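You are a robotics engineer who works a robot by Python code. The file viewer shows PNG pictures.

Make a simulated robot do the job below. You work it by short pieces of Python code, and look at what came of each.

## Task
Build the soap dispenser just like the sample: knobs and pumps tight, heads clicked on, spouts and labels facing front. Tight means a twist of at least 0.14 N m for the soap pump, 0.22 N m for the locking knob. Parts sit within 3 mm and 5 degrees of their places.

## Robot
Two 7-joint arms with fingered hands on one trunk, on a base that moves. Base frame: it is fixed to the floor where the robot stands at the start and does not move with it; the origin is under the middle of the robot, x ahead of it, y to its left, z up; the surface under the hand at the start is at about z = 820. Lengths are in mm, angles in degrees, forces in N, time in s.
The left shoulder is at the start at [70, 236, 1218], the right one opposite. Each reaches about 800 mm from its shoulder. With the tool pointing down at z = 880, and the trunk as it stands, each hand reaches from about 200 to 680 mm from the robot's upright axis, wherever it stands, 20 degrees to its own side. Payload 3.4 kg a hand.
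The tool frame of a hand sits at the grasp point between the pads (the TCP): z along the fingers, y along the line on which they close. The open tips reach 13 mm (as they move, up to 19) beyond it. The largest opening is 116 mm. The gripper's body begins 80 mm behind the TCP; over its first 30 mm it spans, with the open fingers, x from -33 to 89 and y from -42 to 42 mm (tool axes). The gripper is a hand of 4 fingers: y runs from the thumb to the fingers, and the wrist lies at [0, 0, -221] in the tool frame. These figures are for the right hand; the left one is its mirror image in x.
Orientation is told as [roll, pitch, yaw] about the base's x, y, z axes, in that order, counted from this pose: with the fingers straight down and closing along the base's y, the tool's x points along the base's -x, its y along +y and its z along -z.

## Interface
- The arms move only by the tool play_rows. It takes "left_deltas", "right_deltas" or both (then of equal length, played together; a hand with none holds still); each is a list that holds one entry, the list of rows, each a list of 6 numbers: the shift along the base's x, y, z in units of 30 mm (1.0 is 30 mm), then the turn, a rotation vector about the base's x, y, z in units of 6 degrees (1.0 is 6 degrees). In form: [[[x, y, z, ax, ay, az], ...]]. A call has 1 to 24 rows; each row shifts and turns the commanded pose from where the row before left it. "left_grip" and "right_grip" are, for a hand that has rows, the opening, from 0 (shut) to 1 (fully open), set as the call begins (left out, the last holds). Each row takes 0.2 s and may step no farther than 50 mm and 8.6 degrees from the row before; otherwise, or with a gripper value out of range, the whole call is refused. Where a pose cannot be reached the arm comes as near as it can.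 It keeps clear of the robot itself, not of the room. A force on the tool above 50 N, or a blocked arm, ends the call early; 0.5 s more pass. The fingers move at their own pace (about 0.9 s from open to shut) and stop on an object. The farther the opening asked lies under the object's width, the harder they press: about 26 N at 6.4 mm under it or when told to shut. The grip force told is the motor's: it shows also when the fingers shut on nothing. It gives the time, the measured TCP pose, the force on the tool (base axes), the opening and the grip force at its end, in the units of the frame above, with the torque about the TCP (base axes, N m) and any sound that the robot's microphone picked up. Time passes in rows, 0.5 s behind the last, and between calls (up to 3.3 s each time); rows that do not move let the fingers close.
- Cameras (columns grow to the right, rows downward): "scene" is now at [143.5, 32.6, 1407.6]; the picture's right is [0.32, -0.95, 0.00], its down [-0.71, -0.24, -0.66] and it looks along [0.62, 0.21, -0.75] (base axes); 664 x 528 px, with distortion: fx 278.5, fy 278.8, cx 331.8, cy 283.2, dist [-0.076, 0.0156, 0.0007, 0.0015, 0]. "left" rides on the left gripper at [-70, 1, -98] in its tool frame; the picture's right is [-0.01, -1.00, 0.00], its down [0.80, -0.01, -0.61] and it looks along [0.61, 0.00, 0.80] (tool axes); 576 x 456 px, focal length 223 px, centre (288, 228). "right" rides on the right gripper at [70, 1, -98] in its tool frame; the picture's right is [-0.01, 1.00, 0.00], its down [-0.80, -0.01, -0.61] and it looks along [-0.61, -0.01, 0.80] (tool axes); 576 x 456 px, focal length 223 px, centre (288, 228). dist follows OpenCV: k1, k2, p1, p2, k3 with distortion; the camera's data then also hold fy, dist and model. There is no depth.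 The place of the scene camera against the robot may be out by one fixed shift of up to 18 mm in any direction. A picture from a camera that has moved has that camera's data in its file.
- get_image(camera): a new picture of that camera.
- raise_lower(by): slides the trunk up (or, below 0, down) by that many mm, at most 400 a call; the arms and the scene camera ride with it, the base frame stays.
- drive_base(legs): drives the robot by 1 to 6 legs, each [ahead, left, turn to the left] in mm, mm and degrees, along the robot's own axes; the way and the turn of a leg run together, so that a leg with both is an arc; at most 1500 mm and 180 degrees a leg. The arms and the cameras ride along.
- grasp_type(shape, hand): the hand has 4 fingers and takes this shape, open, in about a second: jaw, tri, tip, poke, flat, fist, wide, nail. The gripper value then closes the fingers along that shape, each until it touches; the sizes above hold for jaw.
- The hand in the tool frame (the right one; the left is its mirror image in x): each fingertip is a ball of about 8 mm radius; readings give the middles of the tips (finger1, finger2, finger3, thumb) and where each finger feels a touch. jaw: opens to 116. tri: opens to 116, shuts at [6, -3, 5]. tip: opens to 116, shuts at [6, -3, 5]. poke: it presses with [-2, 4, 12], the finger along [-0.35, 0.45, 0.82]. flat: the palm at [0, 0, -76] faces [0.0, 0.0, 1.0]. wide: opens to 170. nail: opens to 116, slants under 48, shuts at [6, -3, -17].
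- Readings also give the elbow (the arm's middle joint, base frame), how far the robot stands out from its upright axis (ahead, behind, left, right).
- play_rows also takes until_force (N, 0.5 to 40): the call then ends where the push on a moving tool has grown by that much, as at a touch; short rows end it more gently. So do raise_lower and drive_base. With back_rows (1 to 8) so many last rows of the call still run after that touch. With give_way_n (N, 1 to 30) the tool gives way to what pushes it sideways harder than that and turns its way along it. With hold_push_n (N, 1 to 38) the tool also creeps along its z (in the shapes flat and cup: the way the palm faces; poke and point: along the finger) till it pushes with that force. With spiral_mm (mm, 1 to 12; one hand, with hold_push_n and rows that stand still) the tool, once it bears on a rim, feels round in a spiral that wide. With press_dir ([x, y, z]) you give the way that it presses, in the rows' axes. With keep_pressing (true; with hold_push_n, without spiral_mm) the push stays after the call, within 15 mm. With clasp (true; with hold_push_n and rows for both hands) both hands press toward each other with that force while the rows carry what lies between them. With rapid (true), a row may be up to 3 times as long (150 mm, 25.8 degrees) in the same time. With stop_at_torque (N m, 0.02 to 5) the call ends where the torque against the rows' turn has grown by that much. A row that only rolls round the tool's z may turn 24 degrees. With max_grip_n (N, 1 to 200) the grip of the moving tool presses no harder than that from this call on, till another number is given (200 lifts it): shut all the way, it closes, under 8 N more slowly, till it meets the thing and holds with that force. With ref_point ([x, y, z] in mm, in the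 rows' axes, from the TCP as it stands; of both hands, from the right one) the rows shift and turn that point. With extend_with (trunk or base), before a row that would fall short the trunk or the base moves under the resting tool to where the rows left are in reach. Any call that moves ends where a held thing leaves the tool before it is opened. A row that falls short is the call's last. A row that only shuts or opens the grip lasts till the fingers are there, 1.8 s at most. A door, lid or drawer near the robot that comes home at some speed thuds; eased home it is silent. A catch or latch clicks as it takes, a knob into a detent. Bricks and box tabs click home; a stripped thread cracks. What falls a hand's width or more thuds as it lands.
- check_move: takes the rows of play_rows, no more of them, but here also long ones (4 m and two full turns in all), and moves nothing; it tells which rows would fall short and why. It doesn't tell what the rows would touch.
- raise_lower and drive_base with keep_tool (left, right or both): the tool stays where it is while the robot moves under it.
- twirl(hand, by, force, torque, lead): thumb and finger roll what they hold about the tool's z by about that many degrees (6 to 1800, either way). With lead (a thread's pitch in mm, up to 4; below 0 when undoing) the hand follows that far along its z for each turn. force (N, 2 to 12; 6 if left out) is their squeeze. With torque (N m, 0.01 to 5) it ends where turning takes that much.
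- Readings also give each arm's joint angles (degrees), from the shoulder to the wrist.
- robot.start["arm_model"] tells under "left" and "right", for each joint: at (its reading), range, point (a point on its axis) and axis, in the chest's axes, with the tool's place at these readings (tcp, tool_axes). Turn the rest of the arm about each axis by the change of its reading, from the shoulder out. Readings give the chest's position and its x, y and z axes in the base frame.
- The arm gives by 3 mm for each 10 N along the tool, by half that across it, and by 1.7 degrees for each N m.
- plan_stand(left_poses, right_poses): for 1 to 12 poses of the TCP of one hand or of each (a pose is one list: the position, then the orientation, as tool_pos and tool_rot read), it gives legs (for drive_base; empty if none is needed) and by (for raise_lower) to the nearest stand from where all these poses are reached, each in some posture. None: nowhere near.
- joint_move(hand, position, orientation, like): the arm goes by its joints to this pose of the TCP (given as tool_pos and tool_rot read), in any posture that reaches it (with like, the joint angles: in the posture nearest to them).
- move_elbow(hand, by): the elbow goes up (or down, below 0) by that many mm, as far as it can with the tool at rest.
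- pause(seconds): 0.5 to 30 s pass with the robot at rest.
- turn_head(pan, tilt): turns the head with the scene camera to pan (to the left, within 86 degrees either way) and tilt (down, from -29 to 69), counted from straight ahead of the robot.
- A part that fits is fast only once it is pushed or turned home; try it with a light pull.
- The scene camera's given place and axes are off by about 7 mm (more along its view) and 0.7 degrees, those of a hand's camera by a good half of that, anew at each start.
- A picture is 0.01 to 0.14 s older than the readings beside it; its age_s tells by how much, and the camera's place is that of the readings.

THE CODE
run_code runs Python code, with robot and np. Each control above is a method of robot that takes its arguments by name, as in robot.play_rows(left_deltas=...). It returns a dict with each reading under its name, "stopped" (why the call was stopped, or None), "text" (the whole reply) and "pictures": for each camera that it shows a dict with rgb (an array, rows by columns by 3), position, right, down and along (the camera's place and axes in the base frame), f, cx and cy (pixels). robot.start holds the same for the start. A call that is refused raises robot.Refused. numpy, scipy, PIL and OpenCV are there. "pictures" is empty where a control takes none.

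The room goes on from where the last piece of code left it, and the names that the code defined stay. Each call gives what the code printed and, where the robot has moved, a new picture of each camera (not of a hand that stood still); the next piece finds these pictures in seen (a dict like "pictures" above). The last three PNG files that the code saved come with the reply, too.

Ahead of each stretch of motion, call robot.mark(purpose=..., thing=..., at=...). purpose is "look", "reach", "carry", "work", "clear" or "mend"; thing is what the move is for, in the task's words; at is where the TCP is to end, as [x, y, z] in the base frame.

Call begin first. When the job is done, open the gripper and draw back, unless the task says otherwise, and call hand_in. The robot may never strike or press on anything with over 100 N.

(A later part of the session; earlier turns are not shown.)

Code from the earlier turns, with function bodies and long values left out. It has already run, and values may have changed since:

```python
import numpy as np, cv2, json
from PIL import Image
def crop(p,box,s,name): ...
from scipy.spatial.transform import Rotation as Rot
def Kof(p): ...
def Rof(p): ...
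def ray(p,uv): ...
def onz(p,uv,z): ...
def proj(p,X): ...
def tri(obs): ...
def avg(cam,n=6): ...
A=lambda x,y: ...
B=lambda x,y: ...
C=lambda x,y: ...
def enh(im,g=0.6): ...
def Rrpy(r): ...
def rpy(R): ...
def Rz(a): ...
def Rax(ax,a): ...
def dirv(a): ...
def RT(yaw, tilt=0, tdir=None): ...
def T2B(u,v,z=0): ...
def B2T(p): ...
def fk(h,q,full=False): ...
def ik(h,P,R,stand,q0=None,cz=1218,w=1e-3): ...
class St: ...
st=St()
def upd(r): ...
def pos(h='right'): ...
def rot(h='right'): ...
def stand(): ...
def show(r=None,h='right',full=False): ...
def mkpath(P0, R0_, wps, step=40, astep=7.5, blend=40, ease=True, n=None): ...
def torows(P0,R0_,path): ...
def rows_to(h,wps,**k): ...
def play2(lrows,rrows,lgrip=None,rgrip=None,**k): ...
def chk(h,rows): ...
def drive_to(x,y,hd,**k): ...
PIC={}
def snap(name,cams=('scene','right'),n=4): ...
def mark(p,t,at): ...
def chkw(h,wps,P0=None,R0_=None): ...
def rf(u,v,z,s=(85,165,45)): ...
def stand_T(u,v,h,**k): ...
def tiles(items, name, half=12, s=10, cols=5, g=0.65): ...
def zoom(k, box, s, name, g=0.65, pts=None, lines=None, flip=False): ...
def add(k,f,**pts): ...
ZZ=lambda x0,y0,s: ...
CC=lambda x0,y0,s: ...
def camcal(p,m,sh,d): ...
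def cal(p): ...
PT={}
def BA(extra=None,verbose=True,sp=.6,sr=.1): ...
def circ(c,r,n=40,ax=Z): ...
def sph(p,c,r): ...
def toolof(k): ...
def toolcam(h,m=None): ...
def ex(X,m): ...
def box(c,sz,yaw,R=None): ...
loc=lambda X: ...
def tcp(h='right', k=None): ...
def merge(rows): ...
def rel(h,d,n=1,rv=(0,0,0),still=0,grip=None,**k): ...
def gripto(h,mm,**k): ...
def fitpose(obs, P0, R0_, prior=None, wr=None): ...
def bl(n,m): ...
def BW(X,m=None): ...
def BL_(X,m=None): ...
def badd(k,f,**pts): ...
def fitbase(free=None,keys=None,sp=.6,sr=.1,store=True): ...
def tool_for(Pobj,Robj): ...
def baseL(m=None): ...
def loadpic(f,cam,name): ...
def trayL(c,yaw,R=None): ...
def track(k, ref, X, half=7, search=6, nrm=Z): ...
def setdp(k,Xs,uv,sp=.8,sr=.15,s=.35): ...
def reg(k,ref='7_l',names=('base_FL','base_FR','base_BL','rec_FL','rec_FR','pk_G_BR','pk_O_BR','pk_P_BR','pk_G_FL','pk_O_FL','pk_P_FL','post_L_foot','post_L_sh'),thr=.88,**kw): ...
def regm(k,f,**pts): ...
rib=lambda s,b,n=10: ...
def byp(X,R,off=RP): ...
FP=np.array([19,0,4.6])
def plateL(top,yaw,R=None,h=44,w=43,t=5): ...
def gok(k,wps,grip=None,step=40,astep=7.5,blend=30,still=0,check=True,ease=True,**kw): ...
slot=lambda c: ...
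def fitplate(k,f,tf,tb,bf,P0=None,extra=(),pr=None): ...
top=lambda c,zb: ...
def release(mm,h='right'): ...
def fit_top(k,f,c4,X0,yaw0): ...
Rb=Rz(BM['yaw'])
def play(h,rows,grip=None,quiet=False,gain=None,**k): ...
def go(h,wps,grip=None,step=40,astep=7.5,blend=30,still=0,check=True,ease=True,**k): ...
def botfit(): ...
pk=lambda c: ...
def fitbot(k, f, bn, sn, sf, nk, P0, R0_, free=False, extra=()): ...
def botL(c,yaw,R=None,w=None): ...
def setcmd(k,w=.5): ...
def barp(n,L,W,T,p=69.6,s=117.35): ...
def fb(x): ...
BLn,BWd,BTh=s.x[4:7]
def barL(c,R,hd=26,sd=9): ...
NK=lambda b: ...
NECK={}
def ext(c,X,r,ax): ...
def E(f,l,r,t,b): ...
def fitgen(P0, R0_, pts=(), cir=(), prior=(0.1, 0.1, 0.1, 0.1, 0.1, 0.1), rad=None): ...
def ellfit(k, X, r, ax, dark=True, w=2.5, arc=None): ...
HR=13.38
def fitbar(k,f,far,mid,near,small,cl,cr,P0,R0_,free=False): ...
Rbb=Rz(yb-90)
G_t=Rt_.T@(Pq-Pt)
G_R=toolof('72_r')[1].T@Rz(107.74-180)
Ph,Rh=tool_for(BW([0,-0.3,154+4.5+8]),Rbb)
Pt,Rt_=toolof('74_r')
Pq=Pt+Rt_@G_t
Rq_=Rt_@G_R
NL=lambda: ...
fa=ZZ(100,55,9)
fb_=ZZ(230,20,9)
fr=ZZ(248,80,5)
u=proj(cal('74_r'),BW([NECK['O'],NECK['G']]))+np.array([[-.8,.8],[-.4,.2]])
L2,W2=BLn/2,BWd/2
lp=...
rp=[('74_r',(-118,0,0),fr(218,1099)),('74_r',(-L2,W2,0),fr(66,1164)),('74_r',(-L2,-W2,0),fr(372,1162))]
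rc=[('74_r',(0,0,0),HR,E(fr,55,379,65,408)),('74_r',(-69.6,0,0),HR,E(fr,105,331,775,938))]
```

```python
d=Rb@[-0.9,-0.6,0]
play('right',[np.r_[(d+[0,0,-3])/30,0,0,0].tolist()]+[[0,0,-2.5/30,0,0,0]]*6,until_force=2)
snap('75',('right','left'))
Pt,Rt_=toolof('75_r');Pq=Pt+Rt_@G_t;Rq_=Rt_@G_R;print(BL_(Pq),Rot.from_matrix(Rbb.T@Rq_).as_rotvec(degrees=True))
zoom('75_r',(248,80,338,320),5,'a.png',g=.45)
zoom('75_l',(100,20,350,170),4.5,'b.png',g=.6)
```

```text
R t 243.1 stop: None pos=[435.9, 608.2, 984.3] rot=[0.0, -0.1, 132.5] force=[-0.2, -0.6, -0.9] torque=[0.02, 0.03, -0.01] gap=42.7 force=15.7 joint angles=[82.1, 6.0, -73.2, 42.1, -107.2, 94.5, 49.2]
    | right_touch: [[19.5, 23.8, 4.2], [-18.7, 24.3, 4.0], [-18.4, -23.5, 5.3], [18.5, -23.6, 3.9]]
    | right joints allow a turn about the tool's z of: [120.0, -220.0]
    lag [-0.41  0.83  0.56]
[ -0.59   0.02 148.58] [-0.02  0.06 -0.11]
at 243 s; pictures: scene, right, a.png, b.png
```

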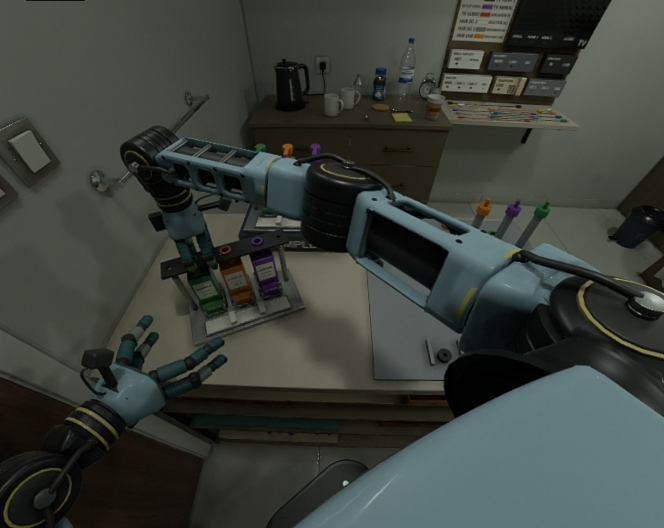

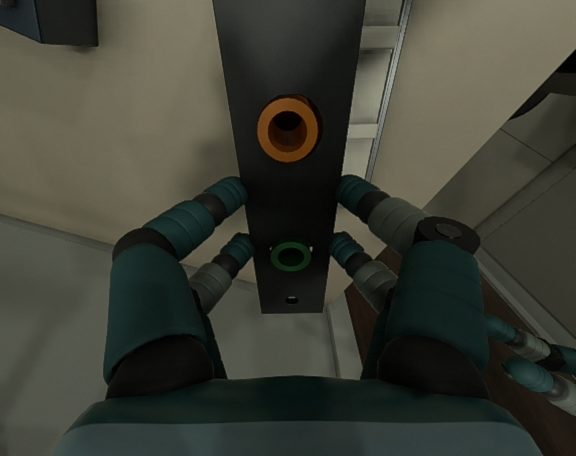

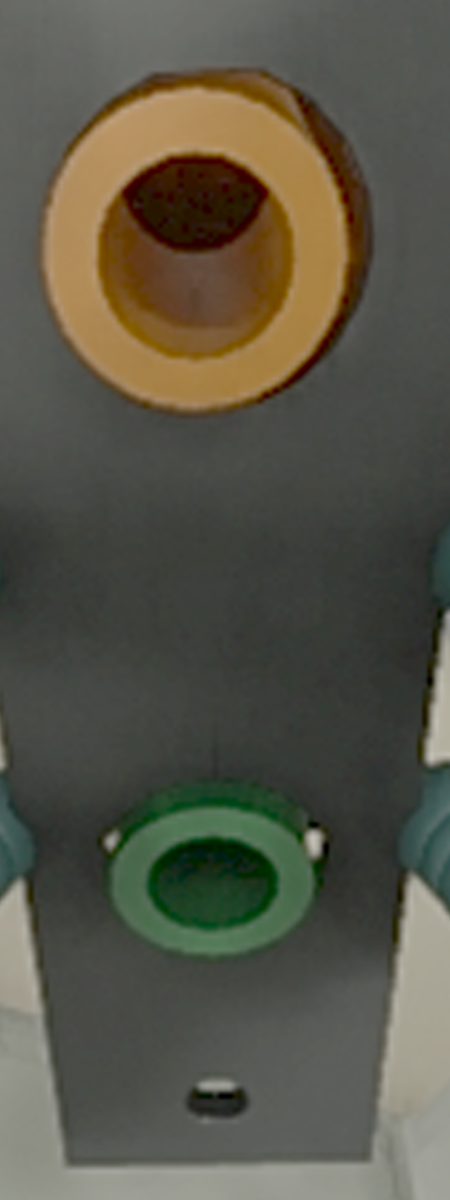

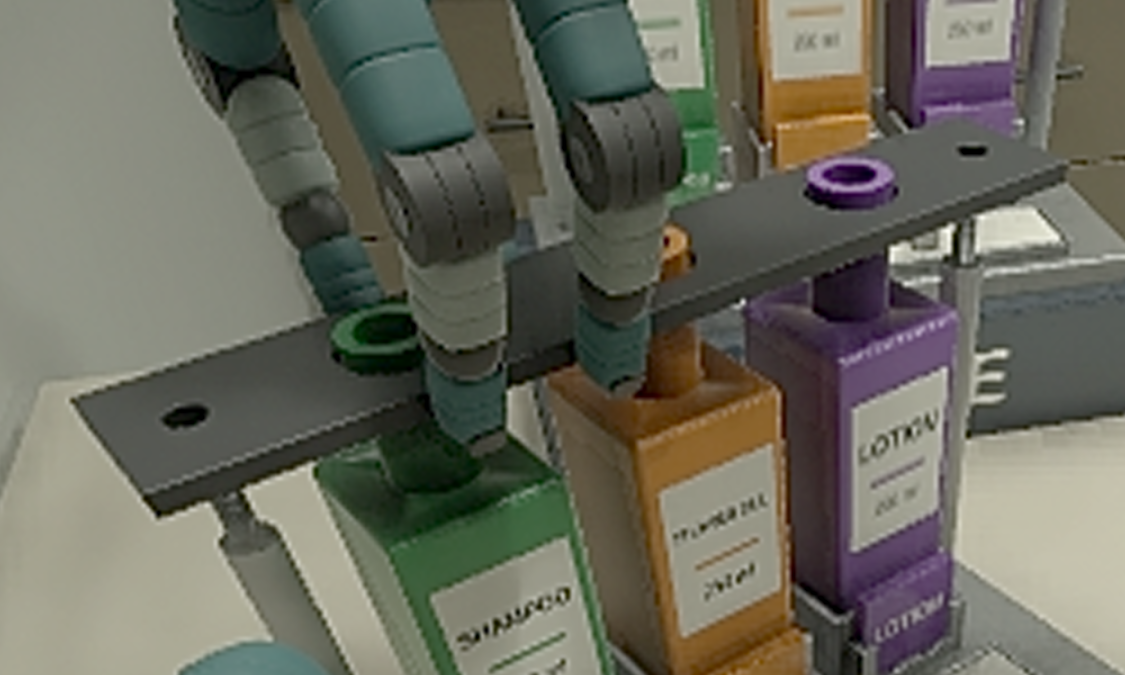

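```python
fr=ZZ(248,80,5)
PN,RN_=fitgen(BW([0,0,0]),Rb,cir=[('75_r',NECK['O'],7.5,E(fr,98,294,152,359)),('75_r',NECK['O'],12,E(fr,43,348,86,413)),('75_r',NECK['G'],7.5,E(fr,148,278,838,930)),('75_r',NECK['G'],12,E(fr,110,316,808,956))],prior=(.05,.05,.3,30,30,1))
print('bar in holder by right cam',RN_.T@(Pq-PN),Rot.from_matrix((RN_@Rz(-90)).T@Rq_).as_rotvec(degrees=True))
zoom('75_l',(100,75,220,185),9,'b.png',g=.6,lines=NL()+barL(Pq,Rq_,26.8))
zoom('75_l',(230,30,350,120),9,'c.png',g=.6,lines=NL()+barL(Pq,Rq_,26.8))
```

```text
res [ 0.4 -0.5  0.6 -0.4 -0.1  0.2 -0.1 -0.6  0.1 -0.2  0.3  0.1  0.  -0.   0.2 -0.1] rad 0.0
bar in holder by right cam [ -1.42   0.08 148.11] [-0.02  0.06 -0.31]
at 243 s; pictures: b.png, c.png
```

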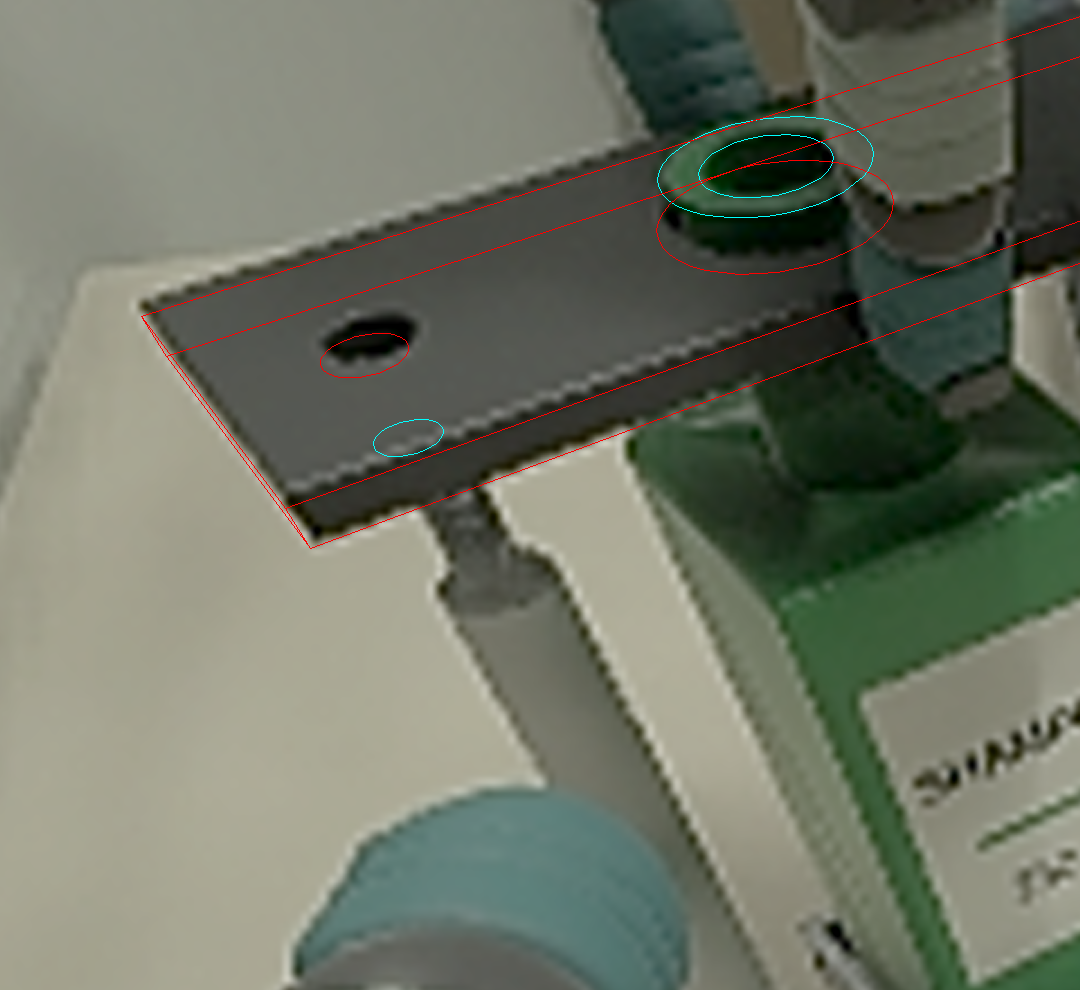

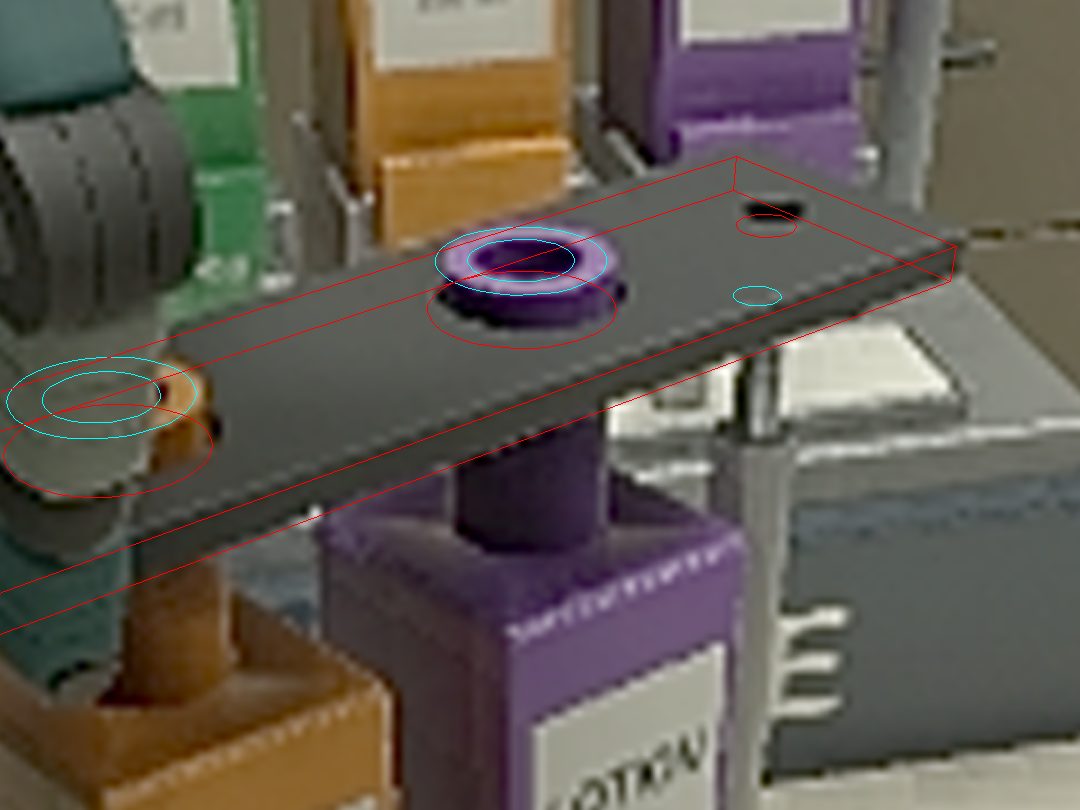

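```python
d=Rb@[1.0,0,0]
play('right',[np.r_[(d+[0,0,-1.5])/30,0,0,.15/6].tolist()]+[[0,0,-2./30,0,0,0]]*4+[[0,0,-3./30,0,0,0]]*5,until_force=2)
print(st.last.get('right_touch'))
snap('76',('right','left'))
Pt,Rt_=toolof('76_r');Pq=Pt+Rt_@G_t;Rq_=Rt_@G_R;print(BL_(Pq),Rot.from_matrix(Rbb.T@Rq_).as_rotvec(degrees=True))
zoom('76_r',(238,80,348,340),4.5,'a.png',g=.45)
zoom('76_l',(100,20,350,190),4.5,'b.png',g=.6)
```

```text
R t 245.5 stop: None pos=[437.7, 606.5, 960.9] rot=[0.0, -0.1, 132.5] force=[0.5, -0.7, 1.2] torque=[0.01, 0.11, 0.03] gap=42.7 force=15.9 joint angles=[80.2, 5.5, -74.0, 40.7, -107.7, 92.0, 48.3]
    | right_touch: [[19.1, 24.6, 3.5], [-19.3, 23.9, 4.8], [-18.9, -24.4, 4.7], [19.5, -24.1, 4.5]]
    | right joints allow a turn about the tool's z of: [120.0, -220.0]
    lag [ 0.68 -0.94  1.37]
[[19.1, 24.6, 3.5], [-19.3, 23.9, 4.8], [-18.9, -24.4, 4.7], [19.5, -24.1, 4.5]]
[  0.71  -0.98 125.06] [ 0.04 -0.02 -0.02]
at 245 s; pictures: scene, right, a.png, b.png
```

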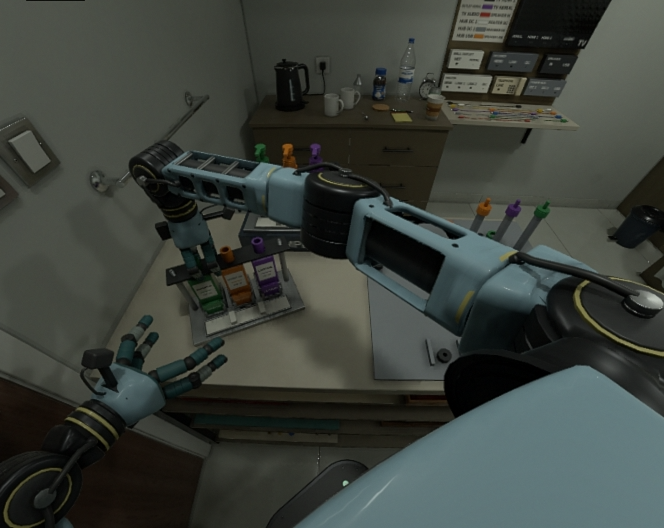

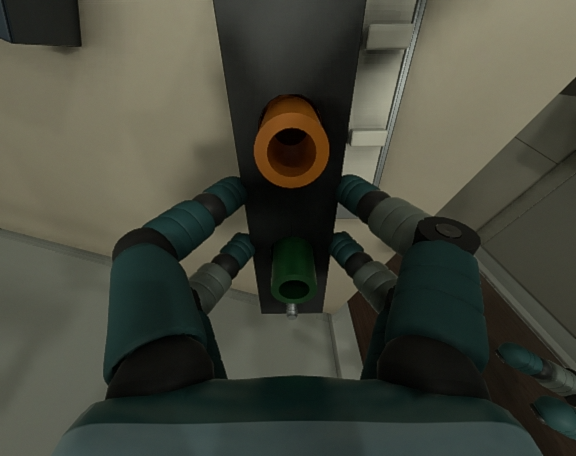

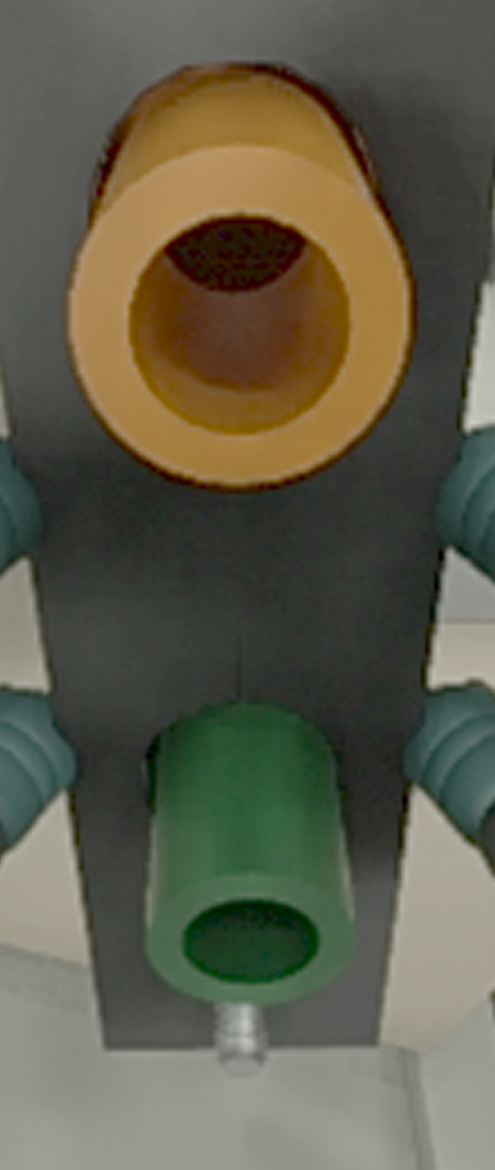

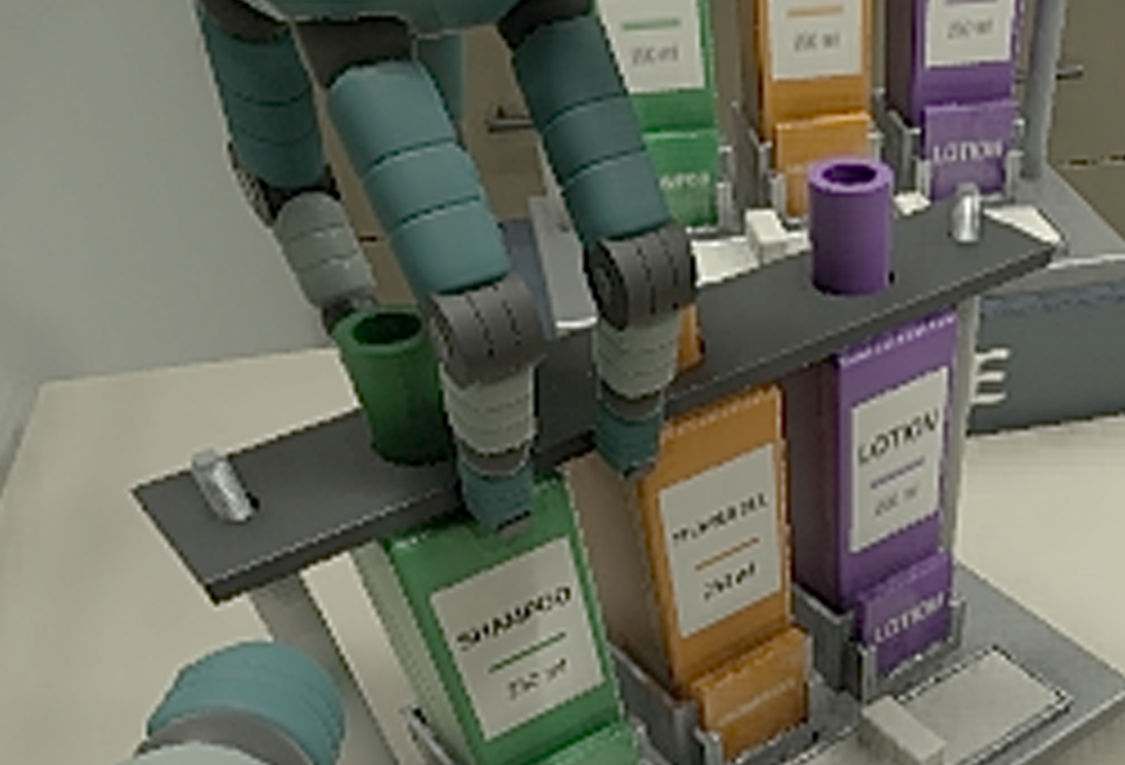

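```python
def tile(ims,name,cols=3):
    w=max(i.width for i in ims);h=max(i.height for i in ims);rows=(len(ims)+cols-1)//cols;T=Image.new('RGB',(w*min(cols,len(ims)),h*rows))
    for i,m in enumerate(ims): T.paste(m,(i%cols*w,i//cols*h))
    T.save(name)
def crop(k,X,r,S=360,g=.5,**kw):
    c=cal(k);u=proj(c,X);dist=(np.array(X)-c['position'])@np.array(c['along']);h=r*c['f']/dist
    return zoom(k,(u[0]-h,u[1]-h,u[0]+h,u[1]+h),S/(2*h),None,g=g,**kw)
def views(X,maxd=400,m=10):
    o=[]
    for k in PIC:
        c=cal(k);d=np.array(X)-c['position']
        if d@np.array(c['along'])<20: continue
        u=proj(c,X);H,W=PIC[k]['rgb'].shape[:2]
        if m<u[0]<W-m and m<u[1]<H-m and np.linalg.norm(d)<maxd: o.append((round(np.linalg.norm(d)),k))
    return sorted(o)
K2=PT['knob2']-[0,0,7];K1=PT['knob1']-[0,0,7]
print(views(K2,330));print(views(K1,300))
tile([crop(k,K2,32) for k in('59_r','66_r','73_r','70_r','66_l','48_r')],'a.png')
tile([crop(k,K1,55) for k in('48_r','49_r','66_l','52_l','67_r','53_s')],'b.png')
print(views(T2B(900,310,1030),560))
```

```text
[(135, '71_r'), (135, '72_r'), (143, '70_r'), (144, '69_r'), (147, '73_r'), (200, '60_r'), (202, '66_r'), (204, '61_r'), (210, '62_r'), (215, '59_r')]
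[(197, '49_r'), (231, '48_r'), (246, '44_r'), (246, '68_r'), (249, '67_r'), (272, '43_r')]
[(377, '24_r'), (380, '25_r'), (439, '7_r'), (518, '6_r')]
at 245 s; pictures: a.png, b.png
```

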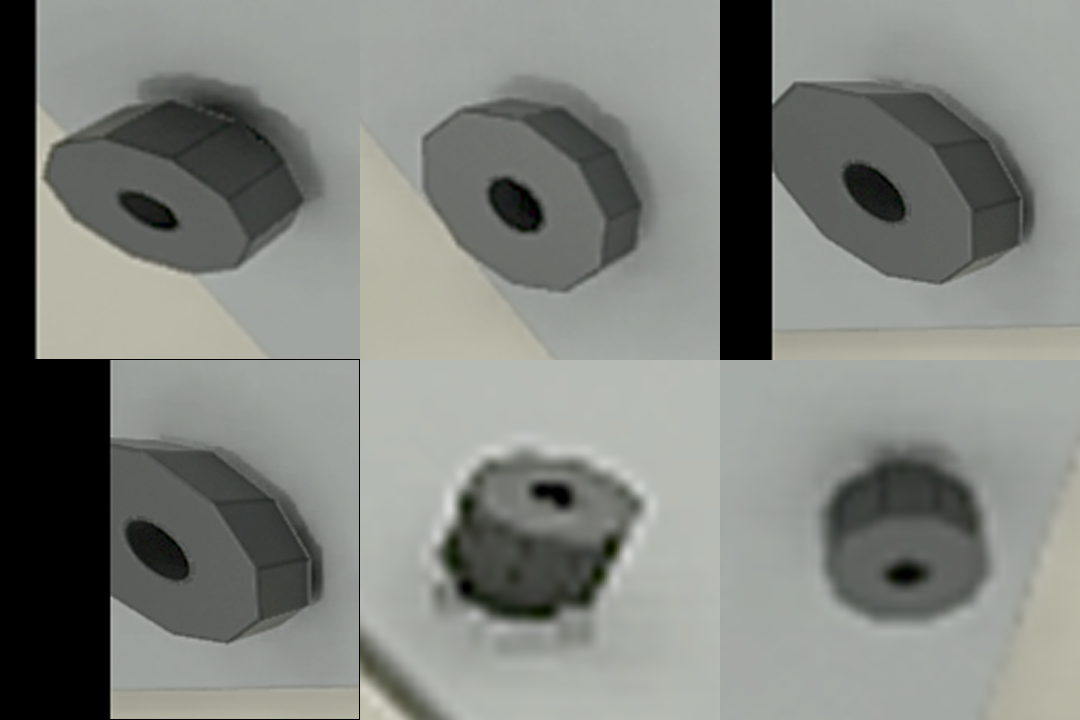

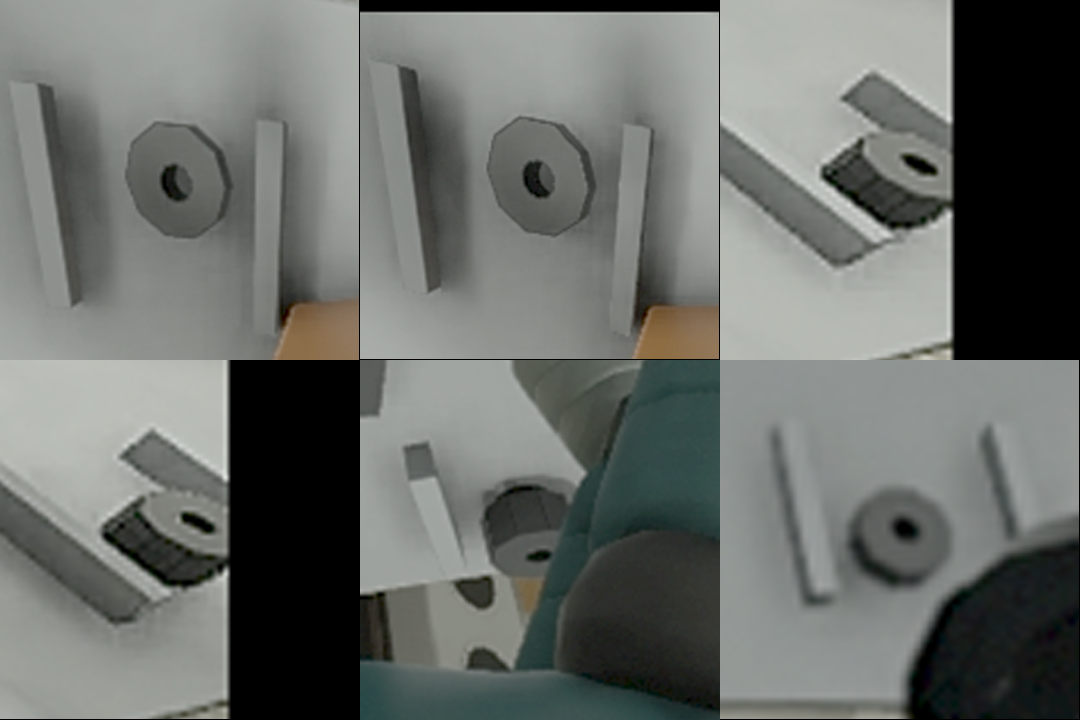

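```python
def cmap(k,X,r,S=360,off=(0,0)):
    c=cal(k);u=proj(c,X);dist=(np.array(X)-c['position'])@np.array(c['along']);h=r*c['f']/dist
    return lambda x,y:(u[0]-h+(x-off[0])*2*h/S,u[1]-h+(y-off[1])*2*h/S)
fA=cmap('59_r',K2,32);fB=cmap('66_r',K2,32,off=(360,0));fC=cmap('73_r',K2,32,off=(720,0))
cen=tri([(cal('59_r'),fA(148,210)),(cal('66_r'),fB(516,204)),(cal('73_r'),fC(875,192))]);print(cen,B2T(cen[0]))
K2t=cen[0]
for k,f,pts in(('66_r',fB,[(422,142),(462,111),(526,117),(580,161),(607,218),(601,267),(565,291),(509,283),(423,196)]),('73_r',fC,[(797,83),(868,95),(932,145),(972,207),(971,262),(940,283),(884,270)]),('59_r',fA,[(44,176),(56,145),(108,138),(174,158),(228,199),(252,241),(238,267)])):
    X=onz(cal(k),np.array([f(*p) for p in pts]),K2t[2])-K2t;print(k,np.hypot(X[:,0],X[:,1]).round(1),(np.degrees(np.arctan2(X[:,1],X[:,0]))%36).round(1))
# height from vertical edges
for k,f,a,b in(('73_r',fC,(972,207),(1020,197)),('73_r',fC,(932,145),(986,139)),('66_r',fB,(607,218),(641,205)),('59_r',fA,(228,199),(282,162))):
    X=onz(cal(k),f(*a),K2t[2]);hs=np.linspace(8,25,171);e=[np.linalg.norm(proj(cal(k),X-[0,0,h])-f(*b)) for h in hs];print('h',hs[np.argmin(e)],min(e))
tile([zoom('53_s',(225,135,345,225),6,None,g=.55),zoom('1_s',(0,0,10,10),1,None)],'a.png',cols=1)
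print(views(T2B(900,310,1030),800))
```

```text
(array([675.45, 269.92, 845.  ]), [array([-1.1,  0.6]), array([ 0.6, -0.8]), array([1.1, 0.4])]) [725.54  51.78 845.  ]
66_r [14.8 13.9 14.6 14.6 14.5 14.8 15.4 16.  16. ] [14.6 10.3  5.   5.5  5.4  4.2  4.2  4.3 13.5]
73_r [14.8 15.1 14.8 14.8 14.5 14.8 14.3] [8.3 6.  8.1 8.6 3.6 5.6 5.2]
59_r [13.5 14.3 15.6 16.8 16.5 15.9 14.9] [ 1.3 35.7 35.1  3.7  8.5 11.2 14.5]
h 12.5 1.1416073918988319
h 12.4 0.3487885536950483
h 11.6 0.7591213697110041
h 11.7 0.19129867839668524
[(377, '24_r'), (380, '25_r'), (439, '7_r'), (518, '6_r'), (597, '2_l'), (788, '50_s'), (789, '47_s'), (789, '8_s'), (790, '10_s'), (790, '7_s'), (791, '48_s'), (800, '52_s')]
at 245 s; pictures: a.png
```

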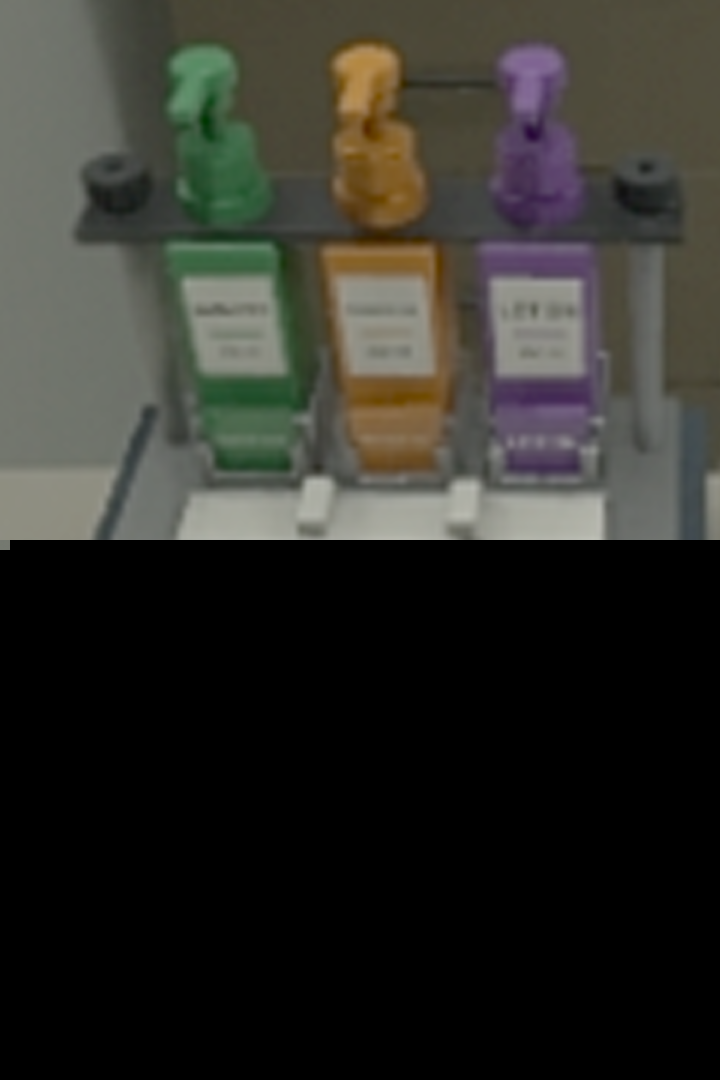

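```python
mark('clear','black bar',[437.7,606.5,1015])
release(62)
P=pos('right')
go('right',[([P[0],P[1],1018],rot('right'))],step=30)
snap('77',('scene','right','left'))
upd(robot.grasp_type(shape='tip',hand='right'));print(st.last['right_fingertips'])
Rk=RT(258)
Pk=byp([K2t[0],K2t[1],839.5],Rk,FP)[0]
mark('reach','locking knob',Pk)
go('right',[(T2B(640,230,1020),RT(190)),(Pk+[0,0,90],RT(250)),(Pk+[0,0,26],Rk)],grip=40/116,blend=45,still=1)
print(st.last['right_fingertips'])
snap('78',('scene','right','left'))
zoom('77_l',(100,20,350,190),4.5,'b.png',g=.6)
zoom('78_r',(188,90,388,310),4.5,'a.png',g=.5)
```

```text
R t 246.6 stop: None pos=[437.5, 608.0, 959.6] rot=[0.0, 0.0, 132.5] force=[-0.1, 0.7, -0.1] torque=[-0.02, 0.04, -0.06] gap=61.4 force=0.0 joint angles=[80.1, 5.6, -74.1, 40.9, -107.8, 92.0, 48.5]
    | left_mean force: [-0.02, -0.3, 0.03]
    | right_mean force: [-0.01, -0.17, 0.53]
    | right joints allow a turn about the tool's z of: [120.0, -220.0]
    lag [-0.28 -0.39 -0.29]
tips [[18.4, 39.8, 5.6], [-19.3, 38.7, 4.8], [-18.6, -38.7, 5.0], [18.9, -39.2, 2.9]]
R t 247.7 stop: None pos=[434.5, 608.5, 1018.2] rot=[0.0, 0.0, 132.5] force=[-0.3, -0.4, -0.8] torque=[0.0, -0.02, 0.02] gap=61.8 force=0.0 joint angles=[85.8, 5.2, -72.5, 40.8, -105.8, 97.7, 48.8]
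    | right joints allow a turn about the tool's z of: [120.0, -220.0]
    lag [-2.55  1.35  0.06]
[[19.0, 65.5, 4.9], [-19.5, 65.3, 4.6], [-18.5, -65.1, 4.8], [18.9, -65.5, 5.0]]
R t 254.0 stop: None pos=[670.2, 249.9, 869.3] rot=[-0.2, 0.3, -102.0] force=[-0.1, -0.6, 0.0] torque=[0.03, -0.02, 0.01] gap=39.0 force=0.0 joint angles=[57.3, 78.3, -74.4, 88.0, -95.8, 73.0, -100.8]
    | right joints allow a turn about the tool's z of: [270.0, -70.0]
    lag [-1.21 -1.2  -0.75]
[[19.7, 27.8, 5.0], [-18.9, 27.7, 4.7], [-18.8, -27.9, 4.9], [18.8, -28.3, 5.7]]
at 254 s; pictures: scene, right, b.png, a.png
```

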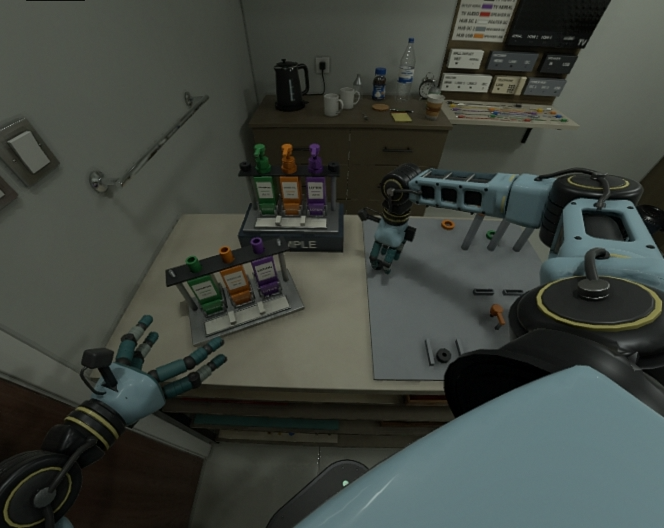

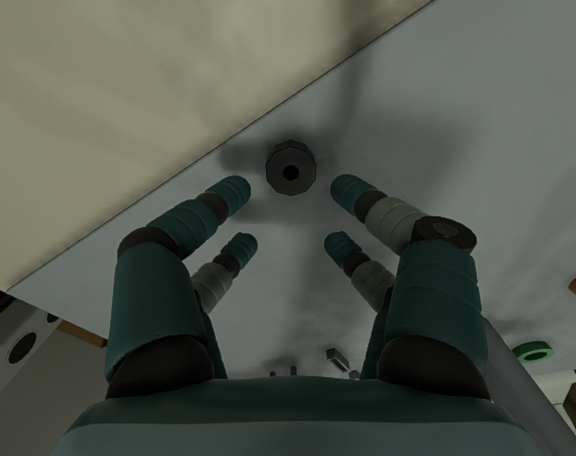

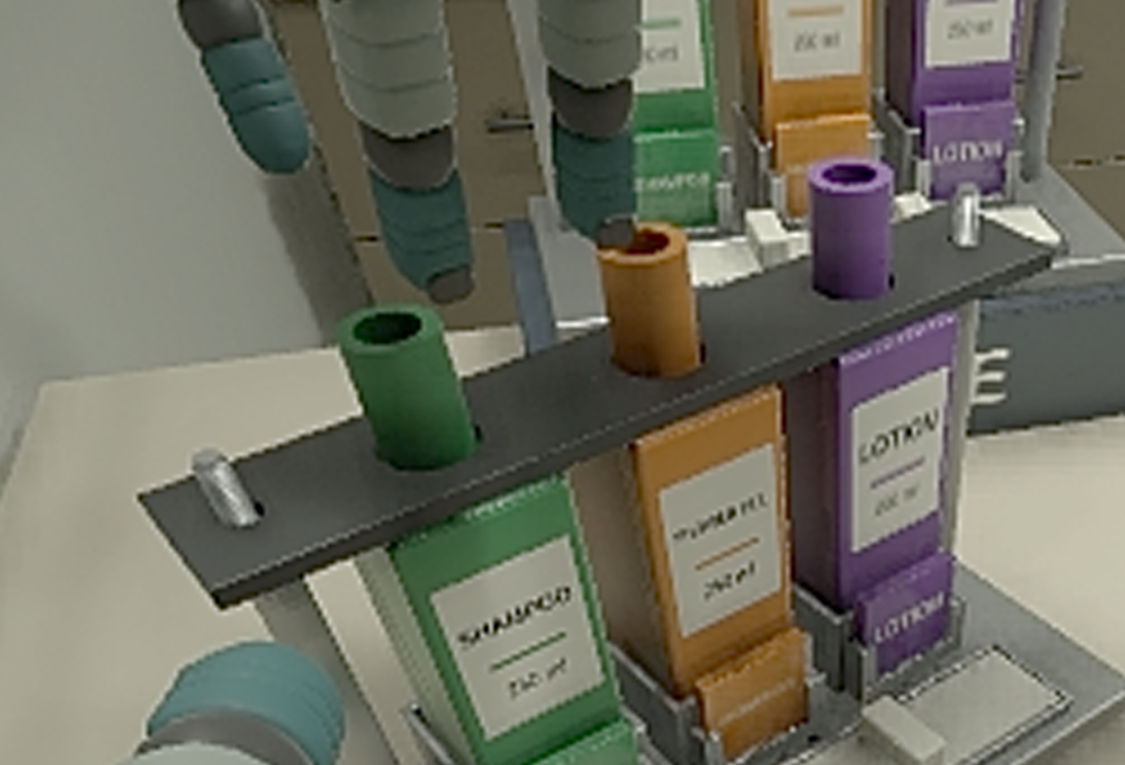

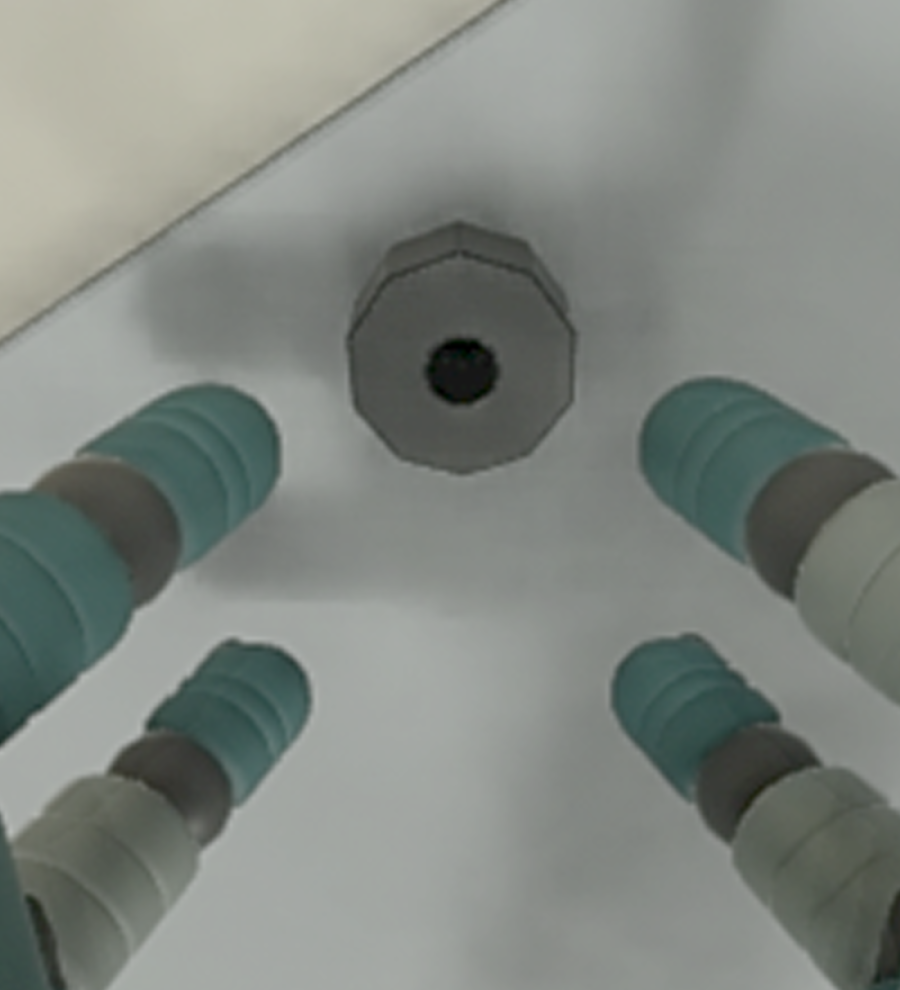

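```python
f=ZZ(188,90,4.5);KR=15.
def kpts(k,f,cs,bs=(),i0=0):
    # corners clockwise in the picture, from the one nearest the camera; knob frame +x to the camera
    o=[(k,(KR*np.cos(np.radians(36*(i+i0))),-KR*np.sin(np.radians(36*(i+i0))),0),f(*u)) for i,u in enumerate(cs) if u]
    return o+[(k,(KR*np.cos(np.radians(36*i)),-KR*np.sin(np.radians(36*i)),-12),f(*u)) for i,u in bs]
Pn,Rn=fitgen(K2t,Rz(78),pts=kpts('78_r',f,[(461,253),(533,277),(577,336),(573,403),(530,455),(463,474),(395,457),(352,407),(347,338),(388,280)],[(0,(461,222)),(1,(528,243)),(-1,(393,247))]),cir=[('78_r',(0,0,0),None,E(f,426,499,336,406))],prior=(.02,.02,.3,30,30,0),rad=4)
Pt,Rt_=toolof('78_r');print(Pn,np.degrees(np.arctan2(Rn[1,0],Rn[0,0])),'in tool',Rt_.T@(Pn-Pt),Pt,st.cmd[0])
```

```text
res [-0.  -0.2  0.3 -0.4 -0.2 -0.2 -0.3  0.2 -0.4  0.2  0.   0.3  0.6  0.2  0.3  0.   0.1  0.1 -0.  -0.5 -0.2  0.2  0.1  0.3 -0.1 -0.1 -0.1 -0.   0.1 -0. ] rad 4.69
[674.87 269.38 844.76] 78.22888380732735 in tool [19.39  0.51 24.74] [670.38 250.36 869.4 ] [671.32 251.15 869.99]
at 254 s; pictures: none, as the robot has not moved
```

```python
setcmd('78_r',.4)
go('right',[byp(Pn-[0,0,5.8],Rk,FP)],step=9,still=1)
snap('79',('right',))
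Pt,Rt_=toolof('79_r');print('knob in tool',Rt_.T@(Pn-Pt))
def knobL(c,R):
    t=np.radians(np.arange(11)*36.)[:,None];e=KR*(np.cos(t)*R[:,0]+np.sin(t)*R[:,1]);return [c+e,c+e-12*R[:,2],circ(c,4.5,ax=R[:,2])]
zoom('79_r',(228,140,358,260),7,'a.png',g=.5,lines=knobL(Pn,Rn))
```

```text
R t 255.2 stop: None pos=[672.8, 250.6, 843.8] rot=[-0.2, 0.2, -102.0] force=[0.3, 0.1, 0.5] torque=[-0.04, 0.03, 0.02] gap=39.0 force=0.1 joint angles=[55.2, 76.1, -75.4, 84.8, -96.3, 69.9, -101.7]
    | right joints allow a turn about the tool's z of: [270.0, -70.0]
    lag [ 1.54 -0.3  -0.1 ]
knob in tool [19.16 -1.25 -1.56]
at 255 s; pictures: scene, right, a.png
```

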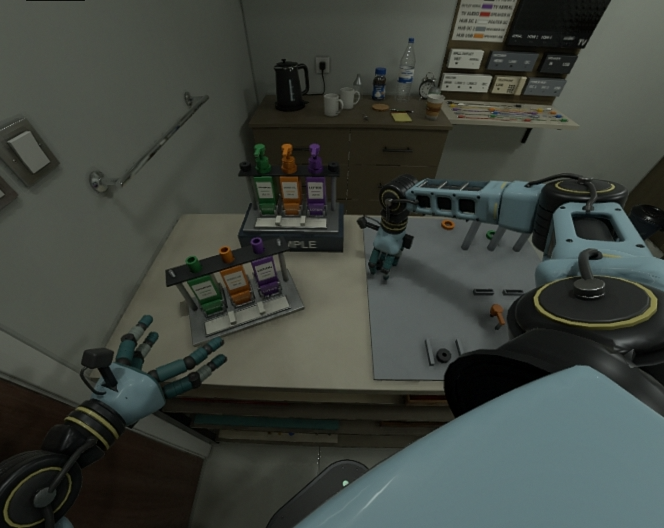

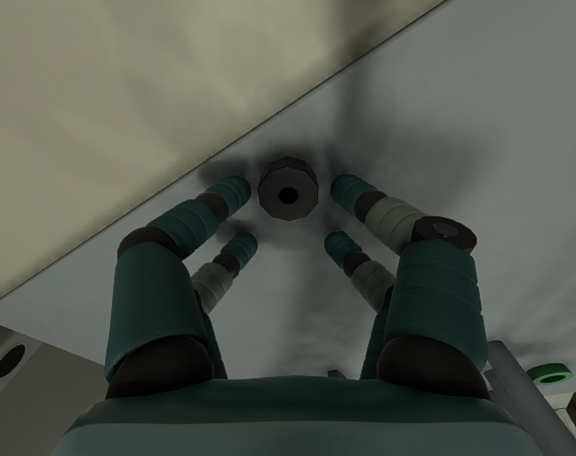

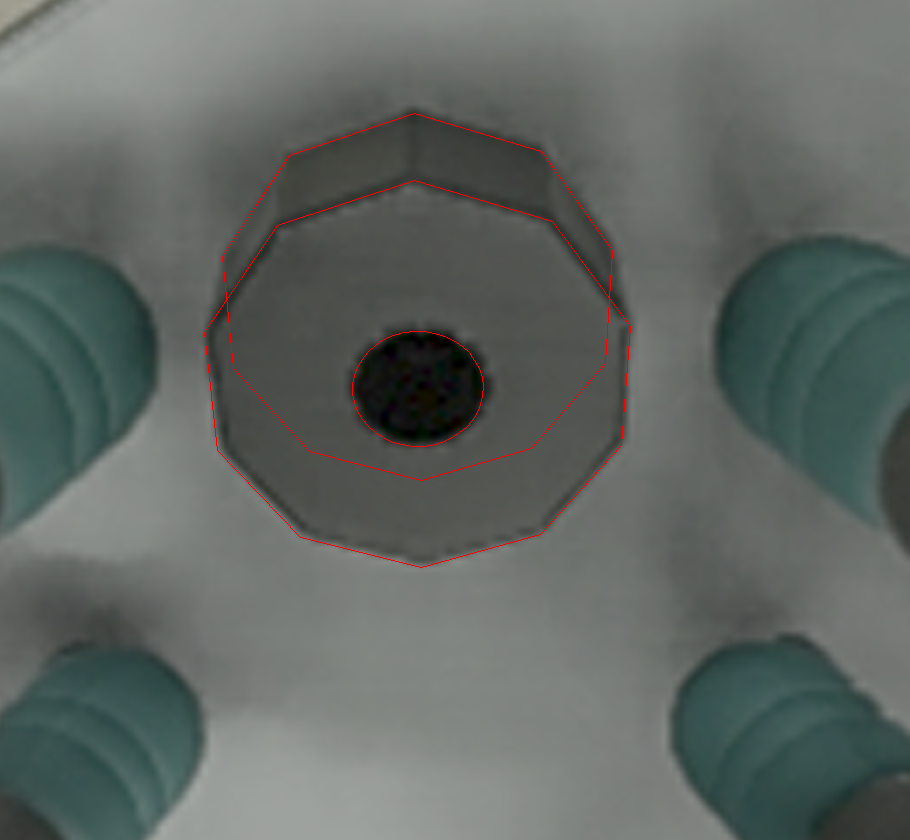

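```python
gripto('right',10,max_grip_n=12)
print(st.last.get('right_touch'),st.last['right_fingertips'])
snap('80',('right',))
KT=np.array([19.2,-.3,-1.5])   # knob's top centre in the tool
POSTR=BW([0,-117.5,139.2]);POSTL=BW([0,117.5,139.2])
Rp=RT(335);Ph=byp(POSTR+[0,0,16+9],Rp,KT)[0]
mark('carry','locking knob',Ph-[0,0,15])
P=pos('right')
go('right',[(P+[0,0,60],Rk),(T2B(690,170,1015),RT(300)),(Ph+[0,0,16],Rp),(Ph,Rp)],blend=35,still=2)
print(st.last.get('right_touch'),st.last['right_fingertips'])
snap('81',('scene','right','left'))
def barset(): return [(l,(0,255,255)) for l in barL(BW([0,0,124]),Rbb,24,7.5)]
zoom('81_r',(208,0,378,260),4.5,'a.png',g=.5,lines=NL()+barset())
zoom('81_l',(260,10,360,110),10,'b.png',g=.6)
```

```text
R t 256.5 stop: None pos=[672.6, 250.6, 844.0] rot=[-0.2, 0.2, -102.0] force=[0.2, -0.3, 0.6] torque=[0.01, 0.03, 0.03] gap=21.6 force=5.6 joint angles=[55.2, 76.1, -75.4, 84.9, -96.4, 69.8, -101.6]
    | left_mean force: [-0.14, 0.12, -0.01]
    | right_mean force: [0.13, -0.02, 0.19]
    | right_touch: [[19.1, 15.5, 5.0], -, -, [19.2, -14.0, 5.0]]
    | right joints allow a turn about the tool's z of: [270.0, -70.0]
    lag [ 0.8  -0.19  0.12]
[[19.1, 15.5, 5.0], None, None, [19.2, -14.0, 5.0]] [[19.2, 21.0, 4.8], [-19.7, 8.4, 1.2], [-18.8, -8.3, 0.7], [19.1, -20.1, 5.3]]
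R t 259.8 stop: None pos=[566.8, 482.1, 995.5] rot=[-0.1, 0.1, -24.8] force=[-0.7, -0.5, 0.2] torque=[0.0, -0.03, 0.01] gap=22.7 force=5.0 joint angles=[79.8, 39.6, -73.3, 70.7, -100.8, 96.8, -158.2]
    | left_mean force: [0.25, 0.14, 0.23]
    | right_mean force: [-0.1, 0.77, -0.57]
    | right_touch: [[20.2, 15.1, 5.0], -, -, [20.2, -14.0, 4.8]]
    | right joints allow a turn about the tool's z of: [340.0, -10.0]
    lag [ 1.32  2.64 -0.19]
[[20.2, 15.1, 5.0], None, None, [20.2, -14.0, 4.8]] [[19.2, 21.0, 4.8], [-18.8, 10.3, 2.5], [-19.4, -11.6, 1.6], [18.0, -19.9, 4.3]]
at 260 s; pictures: scene, right, a.png, b.png
```

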